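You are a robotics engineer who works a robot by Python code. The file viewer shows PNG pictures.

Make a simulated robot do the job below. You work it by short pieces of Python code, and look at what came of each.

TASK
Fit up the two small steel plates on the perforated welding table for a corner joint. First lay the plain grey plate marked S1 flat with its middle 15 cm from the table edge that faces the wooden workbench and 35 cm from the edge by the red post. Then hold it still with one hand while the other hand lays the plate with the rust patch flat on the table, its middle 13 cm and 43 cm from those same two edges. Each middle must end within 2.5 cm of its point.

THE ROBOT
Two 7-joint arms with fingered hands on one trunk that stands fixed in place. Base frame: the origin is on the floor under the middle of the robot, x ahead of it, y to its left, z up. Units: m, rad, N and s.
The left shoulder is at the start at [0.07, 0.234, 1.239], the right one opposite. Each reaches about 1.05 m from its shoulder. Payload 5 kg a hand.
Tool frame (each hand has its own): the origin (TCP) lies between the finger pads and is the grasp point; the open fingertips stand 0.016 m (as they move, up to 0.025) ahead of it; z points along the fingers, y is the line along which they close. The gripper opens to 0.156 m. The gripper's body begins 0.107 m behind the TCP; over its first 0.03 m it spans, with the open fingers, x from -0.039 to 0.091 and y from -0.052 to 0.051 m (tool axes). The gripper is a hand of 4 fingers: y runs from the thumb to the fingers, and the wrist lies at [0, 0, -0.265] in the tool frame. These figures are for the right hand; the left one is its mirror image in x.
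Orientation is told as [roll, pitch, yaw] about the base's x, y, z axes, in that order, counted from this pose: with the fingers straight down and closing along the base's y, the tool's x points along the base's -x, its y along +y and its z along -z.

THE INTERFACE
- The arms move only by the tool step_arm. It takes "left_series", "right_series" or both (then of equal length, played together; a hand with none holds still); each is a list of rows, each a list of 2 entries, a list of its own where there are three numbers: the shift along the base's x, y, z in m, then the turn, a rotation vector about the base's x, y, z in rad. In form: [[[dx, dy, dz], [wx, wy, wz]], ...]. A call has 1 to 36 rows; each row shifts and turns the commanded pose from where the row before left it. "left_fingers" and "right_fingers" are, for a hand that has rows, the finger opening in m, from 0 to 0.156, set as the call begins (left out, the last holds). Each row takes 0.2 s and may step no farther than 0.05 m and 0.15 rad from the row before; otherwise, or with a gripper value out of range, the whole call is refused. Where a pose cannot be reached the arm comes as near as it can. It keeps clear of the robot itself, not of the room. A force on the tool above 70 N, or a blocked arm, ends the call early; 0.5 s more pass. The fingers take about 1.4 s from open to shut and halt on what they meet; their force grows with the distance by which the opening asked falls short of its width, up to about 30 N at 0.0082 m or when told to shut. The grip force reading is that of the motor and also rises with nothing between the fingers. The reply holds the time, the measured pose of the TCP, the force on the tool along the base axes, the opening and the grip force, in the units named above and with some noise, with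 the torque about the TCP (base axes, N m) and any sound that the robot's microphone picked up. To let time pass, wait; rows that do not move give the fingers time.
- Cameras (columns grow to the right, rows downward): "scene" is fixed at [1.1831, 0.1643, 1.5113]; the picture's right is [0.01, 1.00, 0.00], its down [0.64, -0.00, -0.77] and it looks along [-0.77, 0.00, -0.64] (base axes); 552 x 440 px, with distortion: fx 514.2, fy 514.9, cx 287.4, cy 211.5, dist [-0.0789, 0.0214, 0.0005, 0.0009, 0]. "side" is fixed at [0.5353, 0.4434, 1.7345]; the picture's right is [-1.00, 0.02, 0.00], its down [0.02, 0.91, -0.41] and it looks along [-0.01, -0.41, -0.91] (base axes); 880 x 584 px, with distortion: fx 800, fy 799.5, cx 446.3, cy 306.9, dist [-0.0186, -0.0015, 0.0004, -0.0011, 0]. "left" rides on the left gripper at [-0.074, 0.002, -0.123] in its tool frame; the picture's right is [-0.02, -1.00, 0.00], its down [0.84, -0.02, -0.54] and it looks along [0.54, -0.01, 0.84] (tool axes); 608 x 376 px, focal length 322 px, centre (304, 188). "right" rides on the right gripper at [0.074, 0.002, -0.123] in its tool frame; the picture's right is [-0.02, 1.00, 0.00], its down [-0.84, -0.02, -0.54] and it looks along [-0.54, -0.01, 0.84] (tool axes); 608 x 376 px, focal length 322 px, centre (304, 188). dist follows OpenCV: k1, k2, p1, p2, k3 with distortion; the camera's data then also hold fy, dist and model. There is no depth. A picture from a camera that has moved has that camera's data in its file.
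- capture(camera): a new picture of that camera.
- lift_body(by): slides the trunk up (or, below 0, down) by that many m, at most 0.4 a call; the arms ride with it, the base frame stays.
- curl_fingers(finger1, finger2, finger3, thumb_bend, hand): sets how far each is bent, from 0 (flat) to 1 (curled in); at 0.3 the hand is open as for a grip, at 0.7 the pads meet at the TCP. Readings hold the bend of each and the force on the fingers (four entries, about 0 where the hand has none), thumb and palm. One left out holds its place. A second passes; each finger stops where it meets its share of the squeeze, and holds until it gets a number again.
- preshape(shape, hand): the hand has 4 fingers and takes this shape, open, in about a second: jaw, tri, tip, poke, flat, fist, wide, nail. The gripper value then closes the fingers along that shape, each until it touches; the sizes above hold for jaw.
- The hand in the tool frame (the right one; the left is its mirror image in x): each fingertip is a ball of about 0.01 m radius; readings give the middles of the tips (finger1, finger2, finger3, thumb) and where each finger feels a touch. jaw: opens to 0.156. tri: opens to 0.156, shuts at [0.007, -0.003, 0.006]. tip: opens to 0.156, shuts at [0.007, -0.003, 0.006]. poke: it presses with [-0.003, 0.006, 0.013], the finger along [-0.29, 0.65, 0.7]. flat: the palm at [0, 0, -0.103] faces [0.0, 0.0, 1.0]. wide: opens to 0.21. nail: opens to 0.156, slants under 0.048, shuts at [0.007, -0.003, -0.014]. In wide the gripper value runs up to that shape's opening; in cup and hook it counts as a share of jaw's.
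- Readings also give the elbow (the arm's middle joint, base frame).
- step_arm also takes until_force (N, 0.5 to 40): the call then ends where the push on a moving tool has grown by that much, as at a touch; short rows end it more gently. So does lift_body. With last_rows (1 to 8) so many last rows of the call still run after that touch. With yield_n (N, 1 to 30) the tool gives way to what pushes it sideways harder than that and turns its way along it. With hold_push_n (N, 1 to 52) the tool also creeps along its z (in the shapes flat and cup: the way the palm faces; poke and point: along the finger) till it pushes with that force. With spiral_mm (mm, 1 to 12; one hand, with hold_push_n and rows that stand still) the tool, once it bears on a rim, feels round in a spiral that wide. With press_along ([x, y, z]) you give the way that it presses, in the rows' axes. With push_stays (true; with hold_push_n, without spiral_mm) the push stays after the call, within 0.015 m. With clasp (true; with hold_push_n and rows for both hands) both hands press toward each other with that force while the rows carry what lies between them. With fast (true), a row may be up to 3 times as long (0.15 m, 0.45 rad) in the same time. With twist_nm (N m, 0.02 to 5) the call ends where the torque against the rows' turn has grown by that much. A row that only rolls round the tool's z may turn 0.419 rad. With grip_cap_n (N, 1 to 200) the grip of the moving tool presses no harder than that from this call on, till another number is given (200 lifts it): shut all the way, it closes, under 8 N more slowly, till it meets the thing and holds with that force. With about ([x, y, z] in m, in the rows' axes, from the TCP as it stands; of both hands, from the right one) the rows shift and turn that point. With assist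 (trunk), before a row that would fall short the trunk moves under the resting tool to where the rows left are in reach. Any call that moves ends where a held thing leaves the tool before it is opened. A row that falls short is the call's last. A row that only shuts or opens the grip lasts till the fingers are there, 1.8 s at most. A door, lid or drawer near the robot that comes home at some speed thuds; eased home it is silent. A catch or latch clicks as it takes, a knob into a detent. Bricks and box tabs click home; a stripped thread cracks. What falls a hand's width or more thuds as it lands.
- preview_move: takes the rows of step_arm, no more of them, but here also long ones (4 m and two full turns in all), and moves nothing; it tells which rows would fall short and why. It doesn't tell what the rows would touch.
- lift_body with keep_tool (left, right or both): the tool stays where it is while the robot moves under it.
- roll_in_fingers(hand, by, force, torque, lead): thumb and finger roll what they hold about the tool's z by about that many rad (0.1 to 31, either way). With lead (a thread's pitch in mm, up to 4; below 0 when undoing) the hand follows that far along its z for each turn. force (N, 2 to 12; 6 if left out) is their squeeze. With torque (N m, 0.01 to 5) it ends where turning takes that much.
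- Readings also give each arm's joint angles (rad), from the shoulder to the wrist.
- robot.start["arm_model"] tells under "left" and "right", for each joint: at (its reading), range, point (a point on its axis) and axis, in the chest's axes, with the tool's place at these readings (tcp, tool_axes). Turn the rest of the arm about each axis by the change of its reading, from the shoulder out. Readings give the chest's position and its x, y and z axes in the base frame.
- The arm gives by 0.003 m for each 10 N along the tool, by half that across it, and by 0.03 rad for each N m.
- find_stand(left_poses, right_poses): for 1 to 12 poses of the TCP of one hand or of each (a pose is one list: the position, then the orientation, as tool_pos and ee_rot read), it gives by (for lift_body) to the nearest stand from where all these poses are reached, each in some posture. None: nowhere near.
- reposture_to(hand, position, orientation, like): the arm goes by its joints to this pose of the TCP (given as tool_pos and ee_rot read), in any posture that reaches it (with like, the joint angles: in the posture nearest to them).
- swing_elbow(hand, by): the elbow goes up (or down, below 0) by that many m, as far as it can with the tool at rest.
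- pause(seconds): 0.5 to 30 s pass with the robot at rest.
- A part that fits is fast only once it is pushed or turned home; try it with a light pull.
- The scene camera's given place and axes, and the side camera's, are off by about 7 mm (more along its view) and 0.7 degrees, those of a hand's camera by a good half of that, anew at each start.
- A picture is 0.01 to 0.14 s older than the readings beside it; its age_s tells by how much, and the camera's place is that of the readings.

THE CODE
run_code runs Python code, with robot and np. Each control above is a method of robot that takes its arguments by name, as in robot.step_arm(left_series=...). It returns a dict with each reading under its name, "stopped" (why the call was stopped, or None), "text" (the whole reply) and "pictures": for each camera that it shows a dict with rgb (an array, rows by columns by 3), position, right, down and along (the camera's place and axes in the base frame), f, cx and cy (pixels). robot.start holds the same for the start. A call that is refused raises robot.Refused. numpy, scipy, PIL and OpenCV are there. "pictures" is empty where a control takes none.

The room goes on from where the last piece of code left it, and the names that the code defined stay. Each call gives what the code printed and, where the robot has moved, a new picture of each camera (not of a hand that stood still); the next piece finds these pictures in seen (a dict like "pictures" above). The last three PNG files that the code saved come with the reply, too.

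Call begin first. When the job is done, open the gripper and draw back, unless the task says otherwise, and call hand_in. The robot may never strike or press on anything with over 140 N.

Request:
begin()

```text
The code runs in /workdir/runs/start0.
t: 0.0
left_tool_pos: [0.5776, 0.4676, 1.0608]
left_ee_rot: [-0.001, 0.0, 0.001]
left_wrist_force: [0.2, 0.3, -0.5]
left_wrist_torque: [0.01, 0.0, 0.02]
left_gripper_width: 0.1559
left_grip_force: 0.1
left_shape: jaw
left_bend: [0.3, 0.3, 0.3, 0.3]
left_finger forces: [0.1, 0.0, 0.0, 0.0, 0.1, 0.0]
left_fingertips: [[-0.0224, 0.0881, 0.0072], [0.0218, 0.0882, 0.0064], [0.0217, -0.0878, 0.0062], [-0.0221, -0.0885, 0.0073]]
left_joint angles: [0.962, 1.264, -0.63, 1.532, -1.77, 1.911, -1.421]
left_elbow: [0.1898, 0.5611, 1.1917]
right_tool_pos: [0.6036, -0.1247, 1.0544]
right_ee_rot: [-0.001, 0.0, 0.0]
right_wrist_force: [0.4, 0.3, -0.4]
right_wrist_torque: [-0.04, 0.03, 0.0]
right_gripper_width: 0.1558
right_grip_force: 0.0
right_shape: jaw
right_bend: [0.3, 0.3, 0.3, 0.3]
right_finger forces: [0.0, 0.0, 0.0, 0.0, 0.1, 0.0]
right_fingertips: [[0.0218, 0.0865, 0.0057], [-0.022, 0.0874, 0.0059], [-0.0215, -0.0865, 0.0059], [0.0218, -0.0871, 0.0061]]
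right_joint angles: [1.176, 0.665, -0.955, 1.929, 1.388, -2.011, -0.445]
right_elbow: [0.3508, -0.43, 1.1436]
trunk travel left (down, up): [-0.625, 0.315]
chest position: [0.001, 0.0003, 1.2395]
chest axes: [[1.0, 0.0002, -0.0002], [-0.0002, 1.0, -0.0001], [0.0002, 0.0001, 1.0]]
at 0 s; pictures: scene, right, left, side
```

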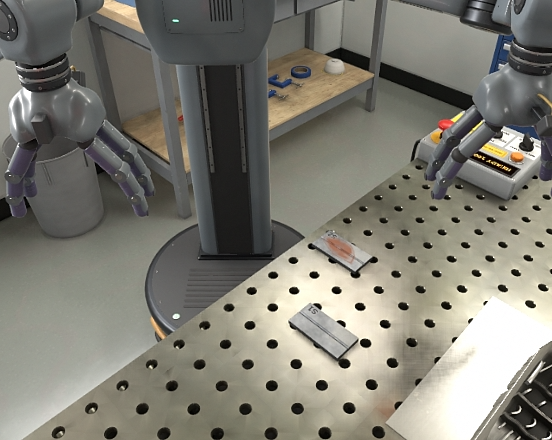

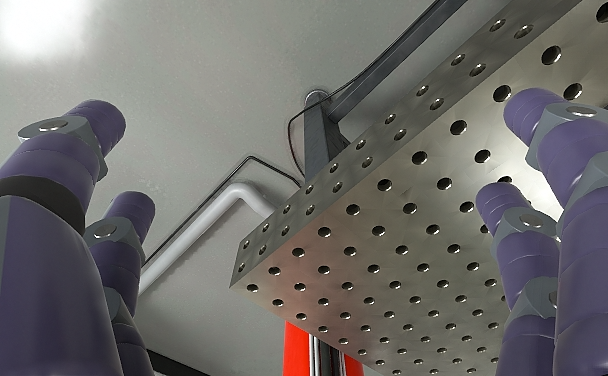

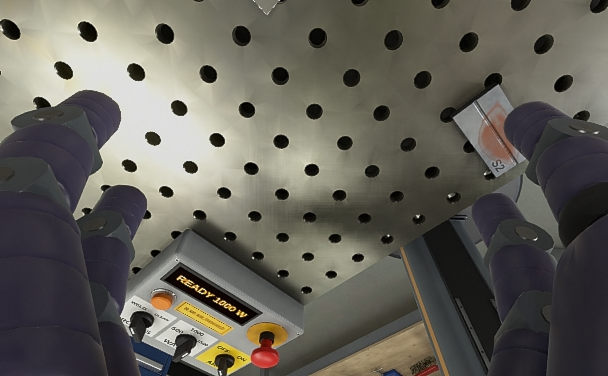

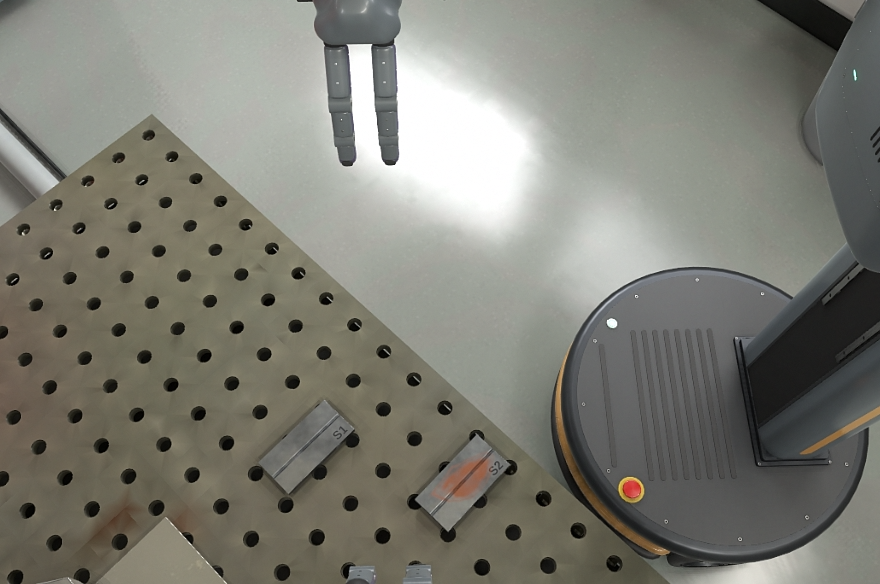

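```python
import cv2, json
from PIL import Image
st=robot.start
print(st.keys())
for k,p in st['pictures'].items():
    print(k,{a:(b if a!='rgb' else b.shape) for a,b in p.items()})
print(st['arm_model'])
for k in ['scene','side','left']:
    im=Image.fromarray(st['pictures'][k]['rgb']); s=2 if k!='scene' else 3
    im.resize((im.width*s,im.height*s),Image.LANCZOS).save(f'{k}0.png')
```

```text
dict_keys(['stopped', 'text', 't', 'left_tool_pos', 'left_ee_rot', 'left_wrist_force', 'left_wrist_torque', 'left_gripper_width', 'left_grip_force', 'left_shape', 'left_bend', 'left_finger forces', 'left_fingertips', 'left_joint angles', 'left_elbow', 'right_tool_pos', 'right_ee_rot', 'right_wrist_force', 'right_wrist_torque', 'right_gripper_width', 'right_grip_force', 'right_shape', 'right_bend', 'right_finger forces', 'right_fingertips', 'right_joint angles', 'right_elbow', 'trunk travel left (down, up)', 'chest position', 'chest axes', 'pictures', 'arm_model'])
scene {'position': array([1.1831, 0.1643, 1.5113]), 'right': array([0.0061, 1.    , 0.    ]), 'down': array([ 0.6438, -0.0039, -0.7652]), 'along': array([-0.7652,  0.0046, -0.6438]), 'f': 514.2, 'cx': 287.4, 'cy': 211.5, 'fy': 514.9, 'dist': array([-0.0789,  0.0214,  0.0005,  0.0009,  0.    ]), 'model': 'radial', 'age_s': 0.093, 'rgb': (440, 552, 3)}
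right {'position': array([ 0.5314, -0.1211,  1.1765]), 'right': array([ 2.310e-02,  9.997e-01, -7.000e-04]), 'down': array([ 0.8384, -0.0191,  0.5447]), 'along': array([ 0.5446, -0.0131, -0.8386]), 'f': 321.7, 'cx': 304.0, 'cy': 188.0, 'age_s': 0.076, 'rgb': (376, 608, 3)}
left {'position': array([0.6517, 0.4693, 1.1841]), 'right': array([ 2.530e-02, -9.997e-01,  3.000e-04]), 'down': array([-0.8379, -0.0211,  0.5454]), 'along': array([-0.5453, -0.0141, -0.8381]), 'f': 321.7, 'cx': 304.0, 'cy': 188.0, 'age_s': 0.091, 'rgb': (376, 608, 3)}
side {'position': array([0.5353, 0.4434, 1.7345]), 'right': array([-0.9997,  0.0238,  0.    ]), 'down': array([ 0.0217,  0.911 , -0.4118]), 'along': array([-0.0098, -0.4116, -0.9113]), 'f': 800.0, 'cx': 446.3, 'cy': 306.9, 'fy': 799.5, 'dist': array([-0.0186, -0.0015,  0.0004, -0.0011,  0.    ]), 'model': 'radial', 'age_s': 0.084, 'rgb': (584, 880, 3)}
{'left': {'at': [0.96098, 1.26449, -0.62954, 1.5324, -1.76889, 1.91131, -1.42052], 'range': [[-1.15192, 2.96706], [-0.40143, 2.56563], [-2.56563, 2.56563], [0.03491, 2.51327], [-2.86234, 2.86234], [-2.00713, 2.00713], [-3.00197, 3.00197]], 'point': [[0.0698, 0.1568, 0.0001], [0.0698, 0.2334, 0.0001], [0.0959, 0.3339, -0.0181], [0.187, 0.5626, -0.0493], [0.32, 0.5751, -0.0102], [0.5776, 0.4675, 0.0858], [0.5776, 0.4675, 0.0308]], 'axis': [[0.0, -1.0, -0.0001], [0.5727, -0.0001, 0.8198], [-0.2473, -0.9535, 0.1726], [0.2946, -0.2437, -0.9241], [-0.9319, 0.141, -0.3342], [0.1496, 0.9888, 0.0], [-0.0003, 0.0, 1.0]], 'slides': [False, False, False, False, False, False, False], 'tcp': [0.5777, 0.4675, -0.1788], 'tool_axes': [[-1.0, -0.0001, -0.0003], [-0.0001, 1.0, 0.0], [0.0003, 0.0, -1.0]]}, 'right': {'at': [1.17653, 0.6641, -0.954, 1.92807, 1.38806, -2.0101, -0.44471], 'range': [[-1.15192, 2.96706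], [-0.40143, 2.56563], [-2.56563, 2.56563], [0.03491, 2.51327], [-2.86234, 2.86234], [-2.00713, 2.00713], [-3.00197, 3.00197]], 'point': [[0.0698, -0.1572, 0.0001], [0.0698, -0.2338, 0.0001], [0.1464, -0.2987, -0.0318], [0.3478, -0.4293, -0.095], [0.4306, -0.3303, -0.0429], [0.6036, -0.1246, 0.0794], [0.6037, -0.1246, 0.0244]], 'axis': [[0.0, -1.0, -0.0001], [-0.384, 0.0001, -0.9233], [0.7271, -0.6164, -0.3024], [-0.016, -0.4556, 0.89], [0.3888, 0.8173, 0.4253], [0.9029, -0.4298, 0.0004], [0.0004, -0.0001, -1.0]], 'slides': [False, False, False, False, False, False, False], 'tcp': [0.6037, -0.1246, -0.1853], 'tool_axes': [[-1.0, -0.0005, -0.0004], [-0.0005, 1.0, -0.0001], [0.0004, -0.0001, -1.0]]}}
at 0 s; pictures: scene0.png, side0.png, left0.png
```

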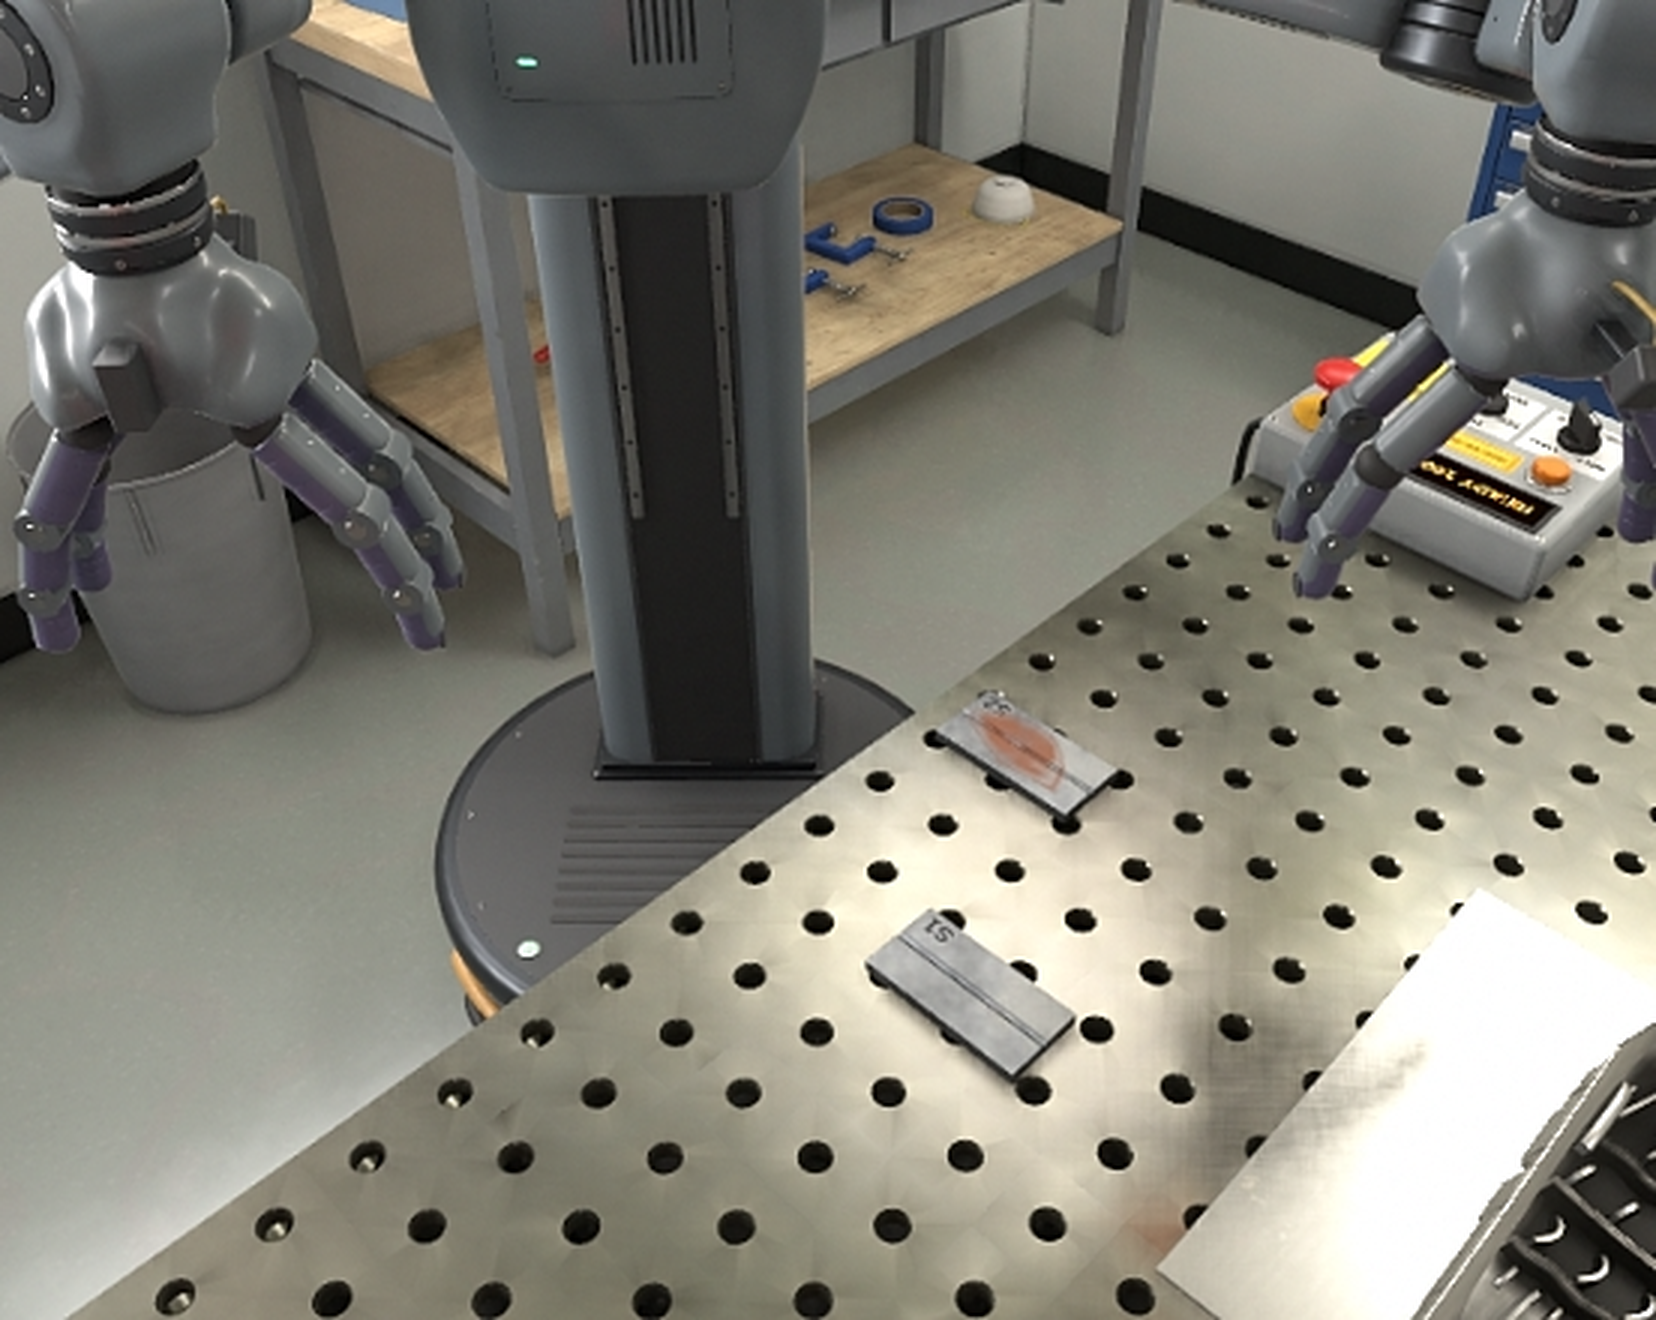

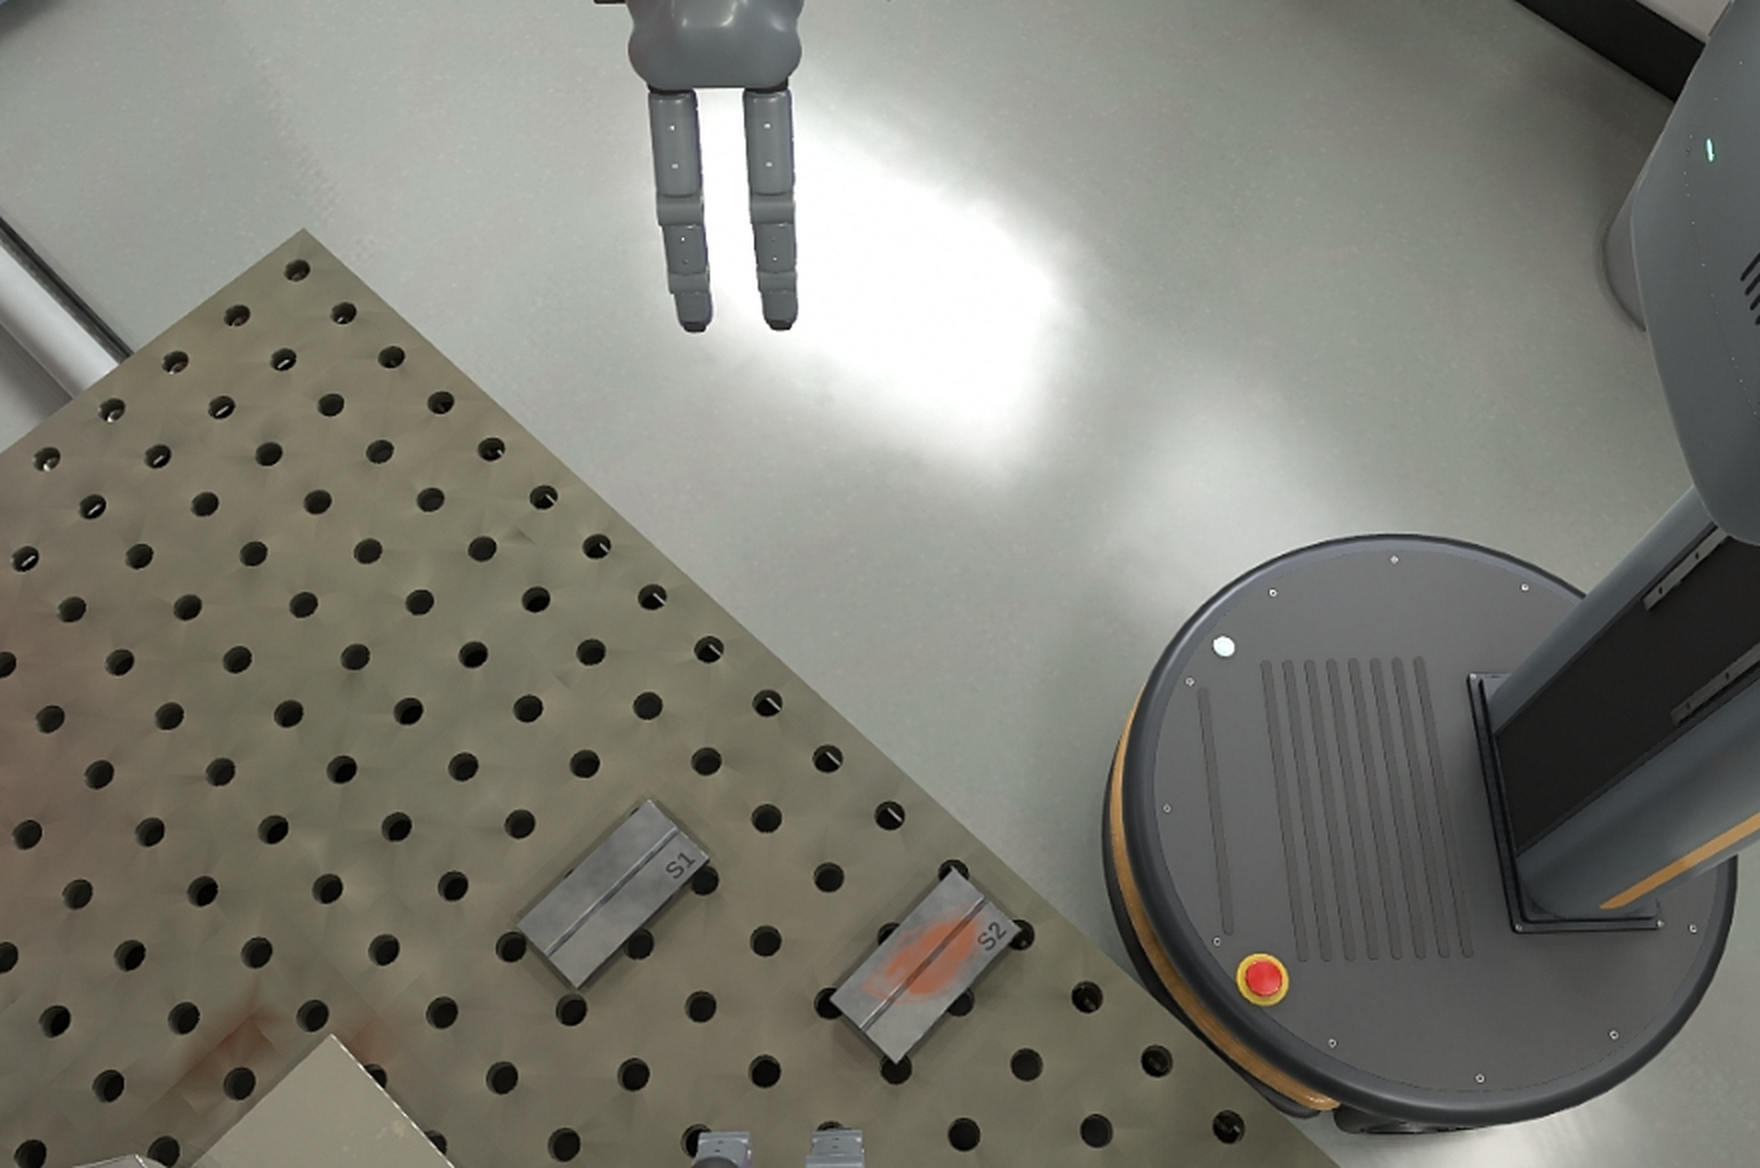

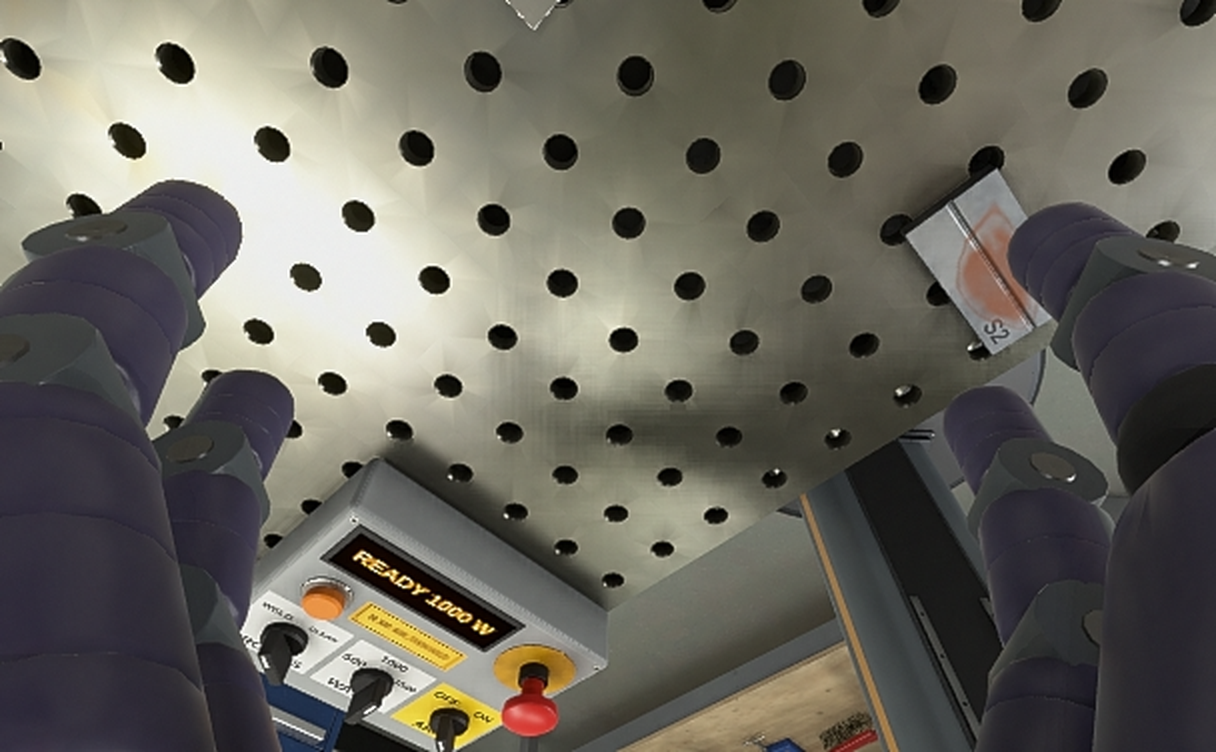

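```python
from scipy.spatial.transform import Rotation as Rot
from scipy.optimize import least_squares
np.set_printoptions(precision=4,suppress=True,linewidth=150)
def KD(p):
    K=np.array([[p['f'],0,p['cx']],[0,p.get('fy',p['f']),p['cy']],[0,0,1.]]); D=np.array(p.get('dist',np.zeros(5)),float); return K,D
def Rc(p): return np.array([p['right'],p['down'],p['along']],float).T
def ray(p,uv):
    K,D=KD(p); n=cv2.undistortPoints(np.array(uv,float).reshape(-1,1,2),K,D).reshape(-1,2)
    d=np.c_[n,np.ones(len(n))]@Rc(p).T; return d/np.linalg.norm(d,axis=1)[:,None]
def onz(p,uv,z):
    d=ray(p,uv); o=np.array(p['position']); return o+d*((z-o[2])/d[:,2])[:,None]
def proj(p,X):
    K,D=KD(p); Xc=(np.array(X,float).reshape(-1,3)-p['position'])@Rc(p)
    return cv2.projectPoints(Xc,np.zeros(3),np.zeros(3),K,D)[0].reshape(-1,2)
def tri(obs):
    A=np.zeros((3,3));b=np.zeros(3)
    for p,uv in obs:
        d=ray(p,uv)[0];M=np.eye(3)-np.outer(d,d);A+=M;b+=M@p['position']
    X=np.linalg.solve(A,b); return X,[float(np.linalg.norm(proj(p,X)[0]-uv)) for p,uv in obs]
P0=st['pictures']
sc=lambda u,v:((u+.5)/3-.5,(v+.5)/3-.5); s2=lambda u,v:((u+.5)/2-.5,(v+.5)/2-.5)
for n,a,b in [('S1a',(932,909),(710,857)),('S1b',(866,962),(650,799)),('S1c',(1012,1072),(517,928)),('S1d',(1076,1016),(577,989)),
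 ('S2a',(990,691),(1019,930)),('S2b',(934,732),(954,869)),('S2c',(1068,814),(830,999)),('S2d',(1122,770),(894,1063)),('sheet',(1158,1270),(332,1035))]:
    print(n,tri([(P0['scene'],sc(*a)),(P0['side'],s2(*b))]))
print('corner',tri([(P0['right'],(231,287)),(P0['side'],s2(304,228))]))
print('S2d',tri([(P0['left'],s2(905,235)),(P0['side'],s2(894,1063))]))
im=Image.fromarray(P0['right']['rgb']); im.resize((im.width*2,im.height*2),Image.LANCZOS).save('right0.png')
Image.fromarray(P0['side']['rgb']).crop((240,380,540,550)).resize((1500,850),Image.LANCZOS).save('c1.png')
Image.fromarray(P0['scene']['rgb']).crop((270,215,400,375)).resize((910,1120),Image.LANCZOS).save('c2.png')
```

```text
S1a (array([0.6342, 0.2001, 0.8571]), [3.408242248177973, 5.04300030831405])
S1b (array([0.6692, 0.1643, 0.8558]), [3.17423240970834, 4.4749003154830955])
S1c (array([0.7397, 0.2368, 0.8573]), [2.9161202280432432, 4.03089531132654])
S1d (array([0.7052, 0.2716, 0.8561]), [3.38008878478061, 4.909627549376769])
S2a (array([0.4624, 0.2449, 0.8609]), [2.0527377240461635, 3.5665433117590917])
S2b (array([0.4966, 0.2086, 0.8581]), [1.9438380747015505, 3.2278547013377374])
S2c (array([0.5673, 0.2814, 0.8604]), [3.166829060868066, 5.184585221181687])
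S2d (array([0.5337, 0.3166, 0.8625]), [3.2930715028983952, 5.653322445295195])
sheet (array([0.8394, 0.2935, 0.8491]), [5.129916325152155, 6.668551718145732])
corner (array([ 0.9133, -0.2416,  0.8601]), [3.677349686710219, 4.063477957215766])
S2d (array([0.5322, 0.3099, 0.8579]), [0.9307169641657166, 0.7888815281869244])
at 0 s; pictures: right0.png, c1.png, c2.png
```

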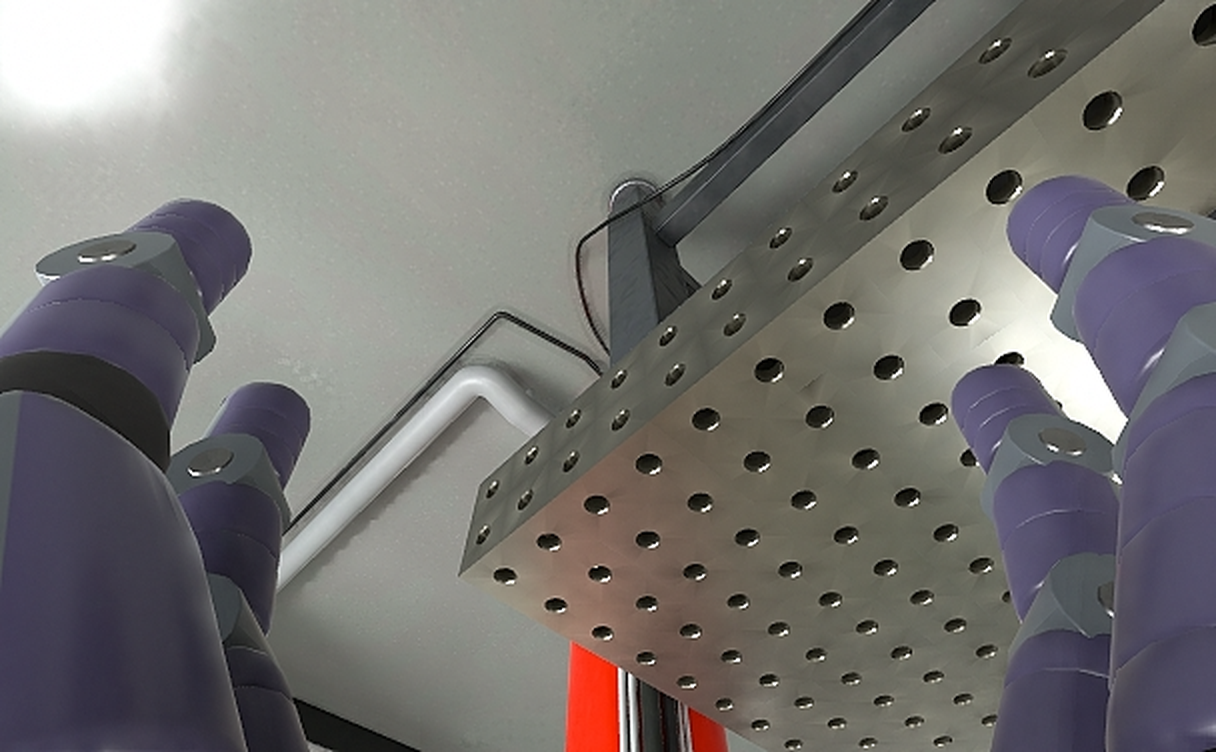

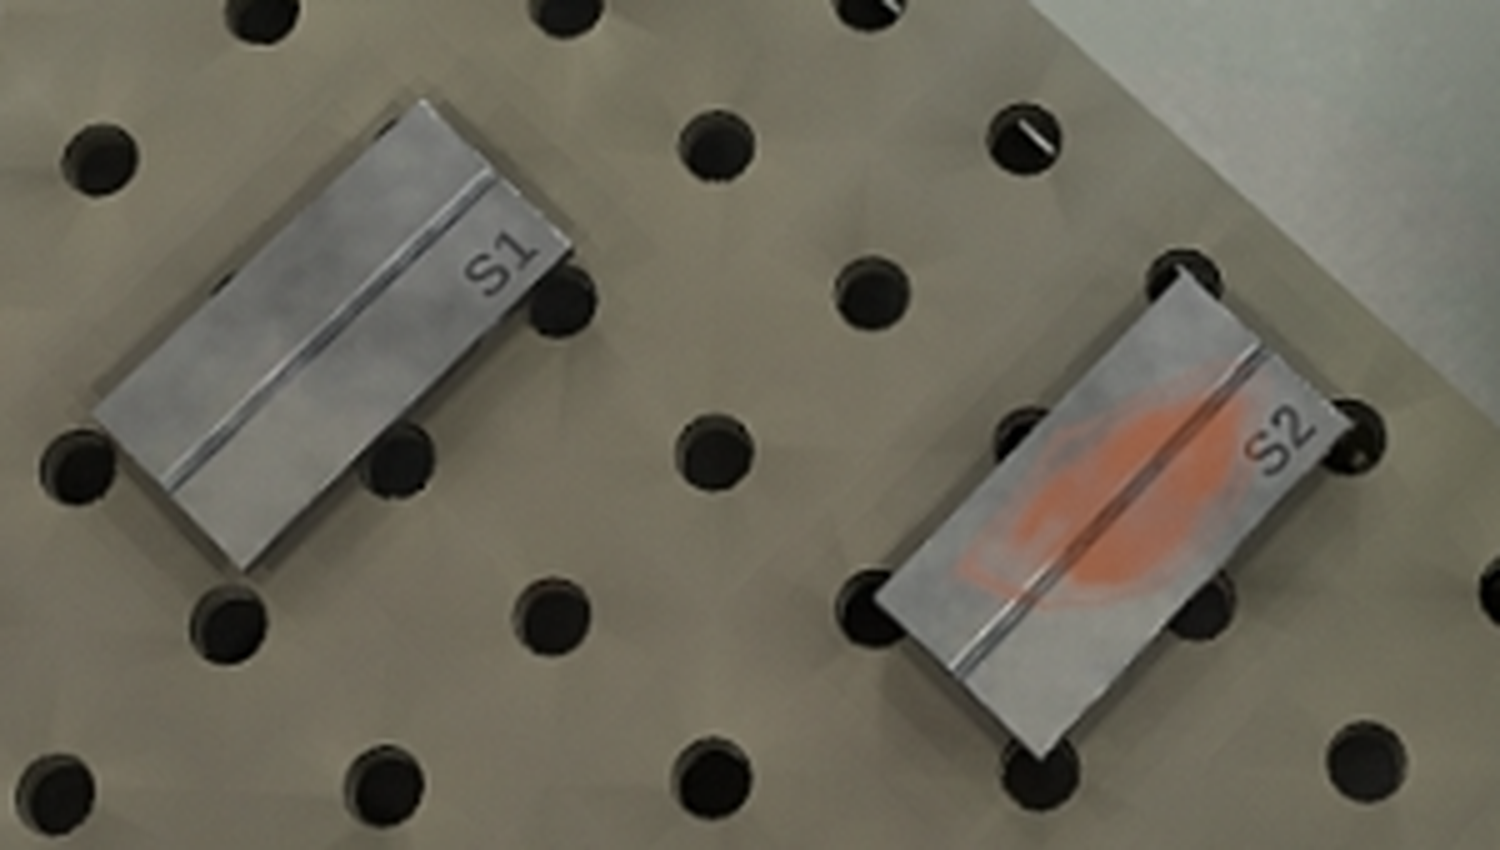

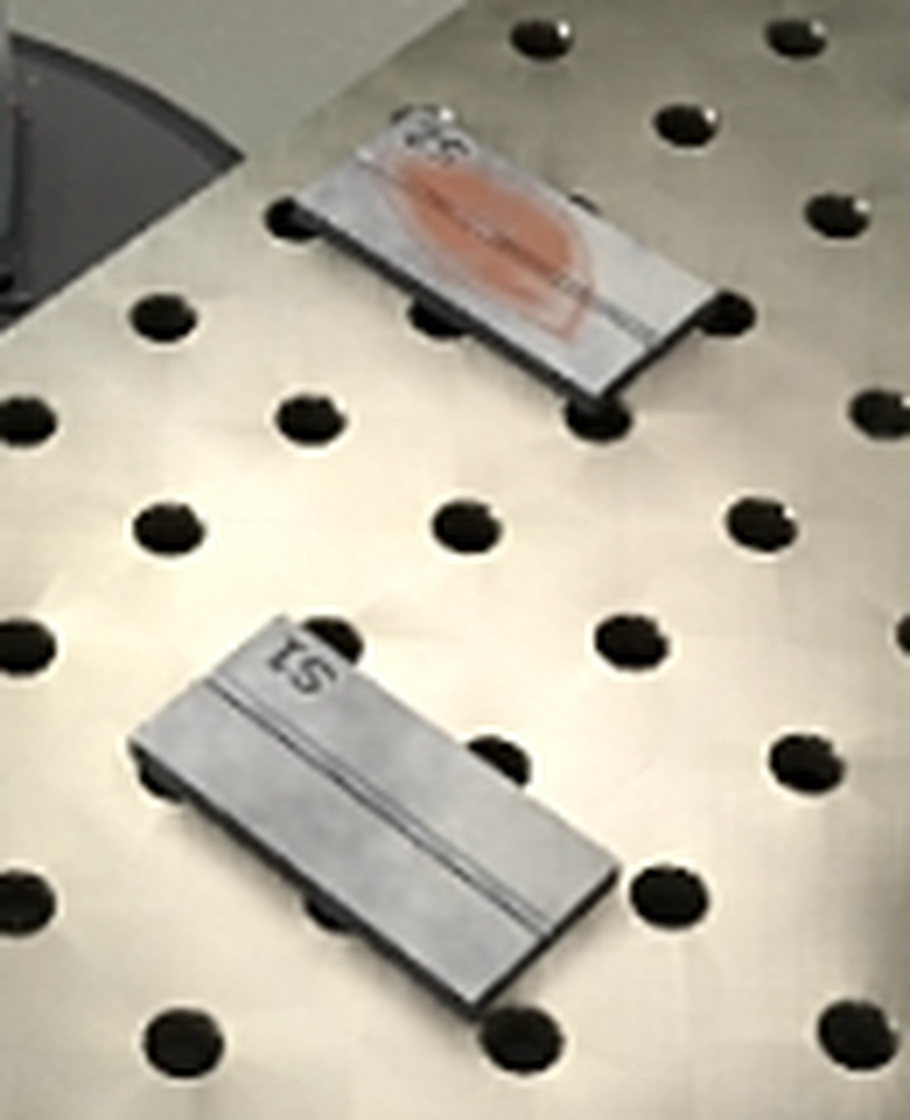

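```python
def holes(p,thr=0.55,amin=25,amax=900):
    g=cv2.cvtColor(p['rgb'],cv2.COLOR_RGB2GRAY).astype(np.float32)
    bg=cv2.morphologyEx(g,cv2.MORPH_CLOSE,cv2.getStructuringElement(cv2.MORPH_ELLIPSE,(35,35)))
    bg=cv2.medianBlur(g.astype(np.uint8),41).astype(np.float32)
    m=(g<thr*bg).astype(np.uint8)
    cs,_=cv2.findContours(m,cv2.RETR_EXTERNAL,cv2.CHAIN_APPROX_NONE)
    out=[]
    for c in cs:
        if len(c)<10: continue
        h=cv2.convexHull(c); a=cv2.contourArea(h)
        if not amin<a<amax or cv2.contourArea(c)<0.88*a: continue
        x,y,w,hh=cv2.boundingRect(c)
        if x<2 or y<2 or x+w>g.shape[1]-2 or y+hh>g.shape[0]-2: continue
        e=cv2.fitEllipse(c); ea=np.pi*e[1][0]*e[1][1]/4
        if abs(ea/a-1)>0.12 or min(e[1])/max(e[1])<0.4: continue
        out.append(e[0])
    return np.array(out)
H={k:holes(p,thr=0.68) for k,p in P0.items()}
def T2B(T,uv,h=0):
    uv=np.array(uv,float).reshape(-1,2); a=T[3]
    ev=np.array([np.cos(a),np.sin(a)]); eu=np.array([-np.sin(a),np.cos(a)])
    return np.c_[T[:2]+uv[:,:1]*eu+uv[:,1:]*ev,np.full(len(uv),T[2]+h)]
def B2T(T,X):
    X=np.array(X,float).reshape(-1,3); a=T[3]
    ev=np.array([np.cos(a),np.sin(a)]); eu=np.array([-np.sin(a),np.cos(a)])
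    return np.c_[(X[:,:2]-T[:2])@eu,(X[:,:2]-T[:2])@ev]
T=np.array([0.915,-0.245,0.852,np.radians(45.5)])
for k in H:
    q=B2T(T,onz(P0[k],H[k],T[2])); r=(q%0.05)
    print(k,len(q)); print(np.round(q[::5]*1000).astype(int).tolist())
print('corner side',B2T(T,onz(P0['side'],s2(304,228),T[2])),'right',B2T(T,onz(P0['right'],s2(459,574),T[2])))
```

```text
scene 68
[[365, 237], [415, 288], [264, 84], [516, 288], [416, 85], [416, 34], [668, 288], [618, 187], [517, 35], [568, 35], [719, 137], [719, 86], [719, 36], [770, 35]]
right 38
[[23, 178], [174, 278], [224, 278], [74, 28], [174, 79], [321, 179], [276, 29], [426, 30]]
left 46
[[967, 32], [865, 82], [764, 81], [713, 80], [965, 336], [914, 335], [864, 335], [763, 283], [611, 180], [863, 436]]
side 80
[[564, 276], [414, 375], [765, 30], [514, 226], [414, 275], [415, 226], [365, 225], [264, 274], [164, 323], [415, 76], [366, 76], [265, 125], [215, 124], [215, 74], [215, 24], [65, 73]]
corner side [[-0.01   -0.0027]] right [[0.0006 0.0028]]
at 0 s; pictures: none, as the robot has not moved
```

```python
def corr(p,d):
    q=dict(p); R=Rot.from_rotvec(d[3:6]).as_matrix()@Rc(p)
    q['position']=np.array(p['position'])+d[:3]; q['right'],q['down'],q['along']=R.T; return q
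off={'scene':(-.009,.011),'right':(0,.003),'left':(-.011,.008),'side':(-.01,0)}
G={}
for k in H:
    q=B2T(T,onz(P0[k],H[k],T[2]))-off[k]; ij=np.round((q-.025)/.05); e=np.linalg.norm(q-(ij*.05+.025),axis=1)
    ok=(e<.009)&(ij.min(1)>=0); G[k]=(ij[ok],H[k][ok]); print(k,ok.sum(),len(ok))
ks=list(G)
def res(x,pitch=None):
    T_=x[:4]; pt=pitch or x[4]; r=[]
    for i,k in enumerate(ks):
        d=x[5+6*i:11+6*i]; s=1 if k in('scene','side') else .55
        r.append((proj(corr(P0[k],d),T2B(T_,G[k][0]*pt+pt/2))-G[k][1]).ravel()/0.4)
        r.append(d[:3]/(.005*s)); r.append(d[3:]/(.008*s))
    return np.concatenate(r)
for pitch in [None,.05]:
    s=least_squares(res,np.r_[T,.05,np.zeros(24)],loss='soft_l1',args=(pitch,),x_scale=.01)
    print(s.x[:5],np.degrees(s.x[3]),np.sqrt(np.mean(s.fun**2))); print(s.x[5:].reshape(4,6))
T=s.x[:4].copy(); DC={k:s.x[5+6*i:11+6*i].copy() for i,k in enumerate(ks)}
C0={k:corr(P0[k],DC[k]) for k in ks}
print('corner',B2T(T,onz(C0['side'],s2(304,228),T[2])),B2T(T,onz(C0['right'],s2(459,574),T[2])))
print('edge pts',B2T(T,onz(C0['side'],[s2(0,452),s2(1340,1167),s2(1100,950)],T[2])))
c1=lambda u,v:(240+(u+.5)/5-.5,380+(v+.5)/5-.5); c2=lambda u,v:(270+(u+.5)/7-.5,215+(v+.5)/7-.5)
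for n,a,b in [('S1a',(283,615),(575,245)),('S1b',(129,741),(424,98)),('S1c',(471,1002),(92,415)),('S1d',(620,868),(243,573)),
 ('S2a',(417,106),(1355,427)),('S2b',(288,200),(1181,268)),('S2c',(594,397),(873,598)),('S2d',(722,289),(1041,761))]:
    X,e=tri([(C0['scene'],c2(*a)),(C0['side'],c1(*b))]); print(n,X,B2T(T,X),X[2]-T[2],np.round(e,2))
print('targets',T2B(T,[[.35,.15],[.43,.13]]))
```

```text
scene 67 68
right 38 38
left 46 46
side 80 80
[ 0.9189 -0.2417  0.8586  0.7859  0.0496] 45.028033133684204 0.9161098651877141
[[-0.0137 -0.0034 -0.0068  0.0025  0.001  -0.0053]
 [ 0.0056 -0.001   0.0013  0.0066 -0.0031 -0.0008]
 [-0.0024  0.0034 -0.0013  0.0023  0.0042  0.0003]
 [ 0.003  -0.0011  0.0061  0.0095  0.0014 -0.0001]]
[ 0.9212 -0.2445  0.8559  0.7859  0.2623] 45.02695347827233 0.9168563085496402
[[-0.0096 -0.0033 -0.0046  0.0025  0.001  -0.0053]
 [ 0.005  -0.0029  0.0011  0.0065 -0.0031 -0.0009]
 [-0.0022  0.0059 -0.0015  0.0024  0.0042  0.0003]
 [ 0.0024  0.0012  0.0101  0.0096  0.0014 -0.0001]]
corner [[0.0009 0.0004]] [[0.0024 0.    ]]
edge pts [[-0.0008  0.243 ]
 [ 0.881   0.0002]
 [ 0.7136  0.0004]]
S1a [0.6342 0.2046 0.8625] [[0.5205 0.1149]] 0.0065887820151644405 [0.39 0.58]
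S1b [0.6696 0.1688 0.8618] [[0.4701 0.1146]] 0.005898088393106682 [0.28 0.41]
S1c [0.74   0.2401 0.8633] [[0.4707 0.2148]] 0.00743445533291609 [0.27 0.34]
S1d [0.7051 0.2754 0.8612] [[0.5204 0.2151]] 0.0053020764771221085 [0.2  0.26]
S2a [0.46   0.2491 0.8623] [[0.6752 0.0233]] 0.006390254476860924 [0.19 0.31]
S2b [0.4974 0.2127 0.8637] [[0.623  0.0239]] 0.007763478564999149 [0.08 0.12]
S2c [0.5672 0.2845 0.8631] [[0.6243 0.1241]] 0.007152900329736034 [0.08 0.12]
S2d [0.5316 0.3204 0.8644] [[0.6749 0.1243]] 0.008530116325980774 [0.09 0.16]
targets [[0.7796 0.109  0.8559]
 [0.7088 0.1513 0.8559]]
at 0 s; pictures: none, as the robot has not moved
```

```python
R0=np.diag([-1.,1,-1])
last=dict(st)
def upd(r):
    global last
    last={**last,**r}; return r
def Rof(e): return Rot.from_euler('xyz',e).as_matrix()@R0
def eof(R): return Rot.from_matrix(R@R0).as_euler('xyz')
CMD={h:(np.array(st[h+'_tool_pos']),Rof(st[h+'_ee_rot'])) for h in('left','right')}
def pose(h): return np.array(last[h+'_tool_pos']),Rof(last[h+'_ee_rot'])
def rows_to(h,p,R,step=.03,rstep=.1,frm=None):
    p0,Ra=frm or pose(h); d=np.array(p)-p0; w=Rot.from_matrix(R@Ra.T).as_rotvec()
    n=int(max(1,np.ceil(np.linalg.norm(d)/step),np.ceil(np.linalg.norm(w)/rstep)))
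    return [[(d/n).tolist(),(w/n).tolist()]]*n
def show(h,r=None):
    r=r or last
    print(h,'stopped',r.get('stopped'),'pos',np.array(r[h+'_tool_pos']),'uv',B2T(T,r[h+'_tool_pos'])[0],'rot',np.round(np.degrees(r[h+'_ee_rot']),1),'F',r[h+'_wrist_force'],'Tq',r[h+'_wrist_torque'],'w',r[h+'_gripper_width'],'gf',r[h+'_grip_force'],'ff',r[h+'_finger forces'])
def go(h,p,R,step=.03,rstep=.1,**kw):
    r=upd(robot.step_arm(**{h+'_series':rows_to(h,p,R,step,rstep)},**kw)); show(h,r); return r
def tips(h):
    p,R=pose(h); return p+np.array(last[h+'_fingertips'])@R.T
def yawR(a): return Rof([0,0,np.radians(a)])
def big(k,name,s=2,box=None,pics=None):
    im=Image.fromarray((pics or seen)[k]['rgb'])
    if box: im=im.crop(box)
    im.resize((int(im.width*s),int(im.height*s)),Image.LANCZOS).save(name)
S1=T2B(T,[.4954,.1648])[0]; S2=T2B(T,[.6494,.0739])[0]; G1,G2=T2B(T,[[.35,.15],[.43,.13]])
def chain(h,ps):
    out=[];f=pose(h)
    for p,R in ps:
        out+=rows_to(h,p,R,1,3,f); f=(np.array(p),R)
    return out
up=np.array([0,0,1.])
print(robot.preview_move(left_series=chain('left',[(S1+.12*up,yawR(45)),(S1+.02*up,yawR(45)),(G1+.05*up,yawR(45)),(G1+.02*up,yawR(45)),(S2+.1*up,yawR(45)),(S2+.02*up,yawR(45)),(S2+.08*up,yawR(135)),(G2+.02*up,yawR(135))]))['text'])
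r=upd(robot.preshape(shape='nail',hand='left')); print(r['text'])
for w in [.07,.06,.05,.045]:
    r=upd(robot.step_arm(left_series=[[[0,0,0],[0,0,0]]]*3,left_fingers=w)); print(w,r['left_gripper_width'],r['left_fingertips'],r['left_bend'])
```

```text
every row is in reach
left fingertips at the last pose, as now bent (base frame): [[0.631, 0.105, 0.869], [0.662, 0.074, 0.869], [0.787, 0.198, 0.869], [0.756, 0.229, 0.869]]
t: 0.9
left_tool_pos: [0.5778, 0.4674, 1.0608]
left_ee_rot: [-0.001, 0.0, 0.001]
left_wrist_force: [0.7, -0.2, 0.0]
left_wrist_torque: [0.0, -0.02, 0.01]
left_gripper_width: 0.1559
left_grip_force: 0.0
left_shape: nail
left_bend: [0.3, 0.3, 0.3, 0.3]
left_finger forces: [0.0, 0.1, 0.0, 0.0, 0.0, 0.0]
left_fingertips: [[-0.0224, 0.0881, 0.0072], [0.0218, 0.0882, 0.0064], [0.0217, -0.0878, 0.0062], [-0.0221, -0.0885, 0.0073]]
left_joint angles: [0.962, 1.264, -0.63, 1.532, -1.77, 1.911, -1.421]
left_elbow: [0.1898, 0.5611, 1.1917]
right_tool_pos: [0.6036, -0.1249, 1.0544]
right_ee_rot: [-0.001, 0.0, 0.0]
right_wrist_force: [0.3, 0.7, 0.0]
right_wrist_torque: [0.02, -0.01, 0.02]
right_gripper_width: 0.1558
right_grip_force: 0.1
right_shape: jaw
right_bend: [0.3, 0.3, 0.3, 0.3]
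right_finger forces: [0.0, 0.1, 0.1, 0.0, 0.1, 0.0]
right_fingertips: [[0.0218, 0.0865, 0.0057], [-0.022, 0.0874, 0.0059], [-0.0215, -0.0865, 0.0059], [0.0218, -0.0871, 0.0061]]
right_joint angles: [1.176, 0.665, -0.955, 1.929, 1.388, -2.011, -0.445]
right_elbow: [0.3508, -0.43, 1.1436]
trunk travel left (down, up): [-0.625, 0.315]
chest position: [0.001, 0.0003, 1.2395]
chest axes: [[1.0, -0.0001, -0.0002], [0.0001, 1.0, -0.0001], [0.0002, 0.0001, 1.0]]
0.07 0.0698 [[-0.0216, 0.0449, 0.0054], [0.0221, 0.0446, 0.0055], [0.0218, -0.0451, 0.0045], [-0.0216, -0.0442, 0.0051]] [0.52, 0.52, 0.52, 0.5]
0.06 0.0599 [[-0.0215, 0.04, -0.0041], [0.0221, 0.04, -0.0041], [0.0224, -0.0403, -0.0047], [-0.0218, -0.04, -0.0046]] [0.56, 0.56, 0.56, 0.4]
0.05 0.0492 [[-0.022, 0.0336, -0.0125], [0.0223, 0.0343, -0.0118], [0.0213, -0.0339, -0.0118], [-0.0219, -0.0342, -0.0123]] [0.61, 0.61, 0.61, 0.44]
0.045 0.0432 [[-0.022, 0.0321, -0.0141], [0.0227, 0.0318, -0.0141], [0.0214, -0.0321, -0.015], [-0.0222, -0.0314, -0.0143]] [0.63, 0.63, 0.63, 0.46]
at 7 s; pictures: scene, left, side
```

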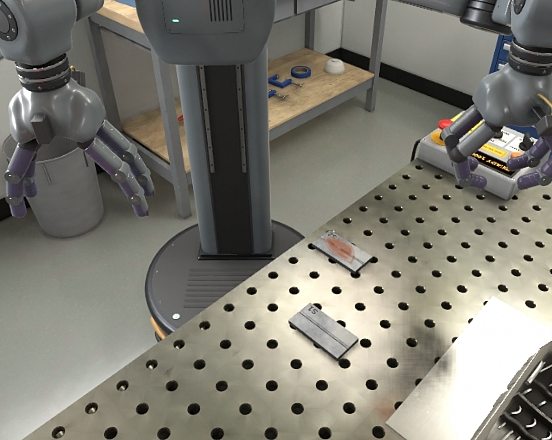

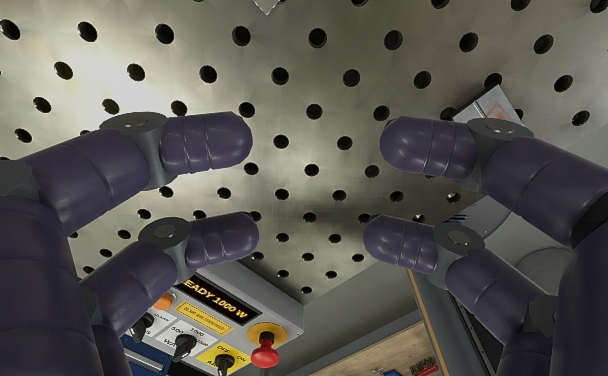

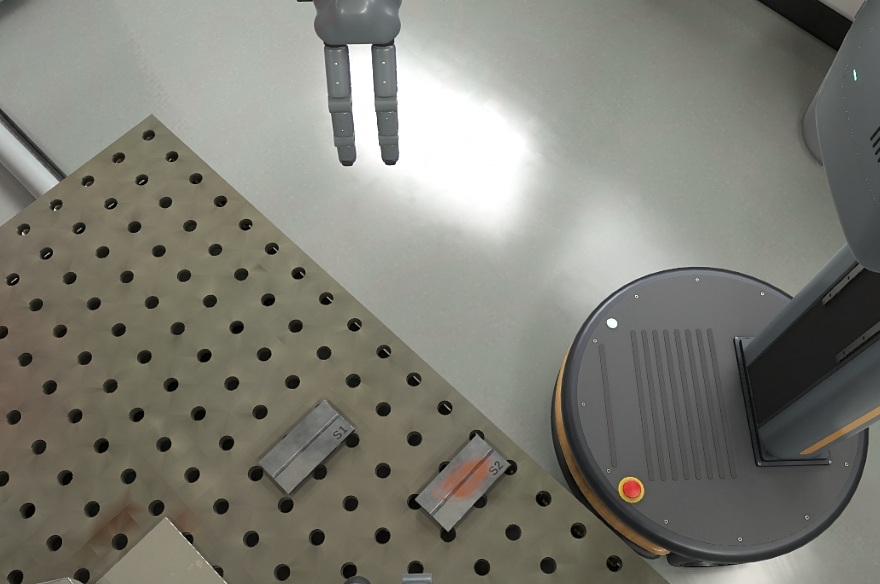

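```python
r=go('left',S1+.19*up,yawR(45),left_fingers=.062)
r=go('left',S1+.09*up,yawR(45))
print(r['left_fingertips'],r['left_joint angles'],r['left_elbow'])
```

```text
left stopped None pos [0.6862 0.2216 1.0452] uv [0.4957 0.1637] rot [ 0.  -0.2 45.1] F [-0.1, -0.1, -0.4] Tq [-0.02, -0.01, 0.01] w 0.0612 gf 0.0 ff [0.0, 0.0, 0.0, 0.0, 0.1, 0.1]
left stopped None pos [0.6874 0.2223 0.9452] uv [0.4953 0.165 ] rot [ 0.1 -0.2 45. ] F [-1.3, -0.2, -0.3] Tq [0.04, 0.01, 0.01] w 0.0612 gf 0.1 ff [0.1, 0.0, 0.0, 0.1, 0.0, 0.0]
[[-0.0223, 0.04, -0.0012], [0.0229, 0.041, -0.0017], [0.0215, -0.0409, -0.002], [-0.0218, -0.0413, -0.002]] [1.223, 0.752, -1.112, 1.323, -1.873, 1.712, -0.295] [0.3333, 0.4542, 1.1591]
at 11 s; pictures: scene, left, side
```

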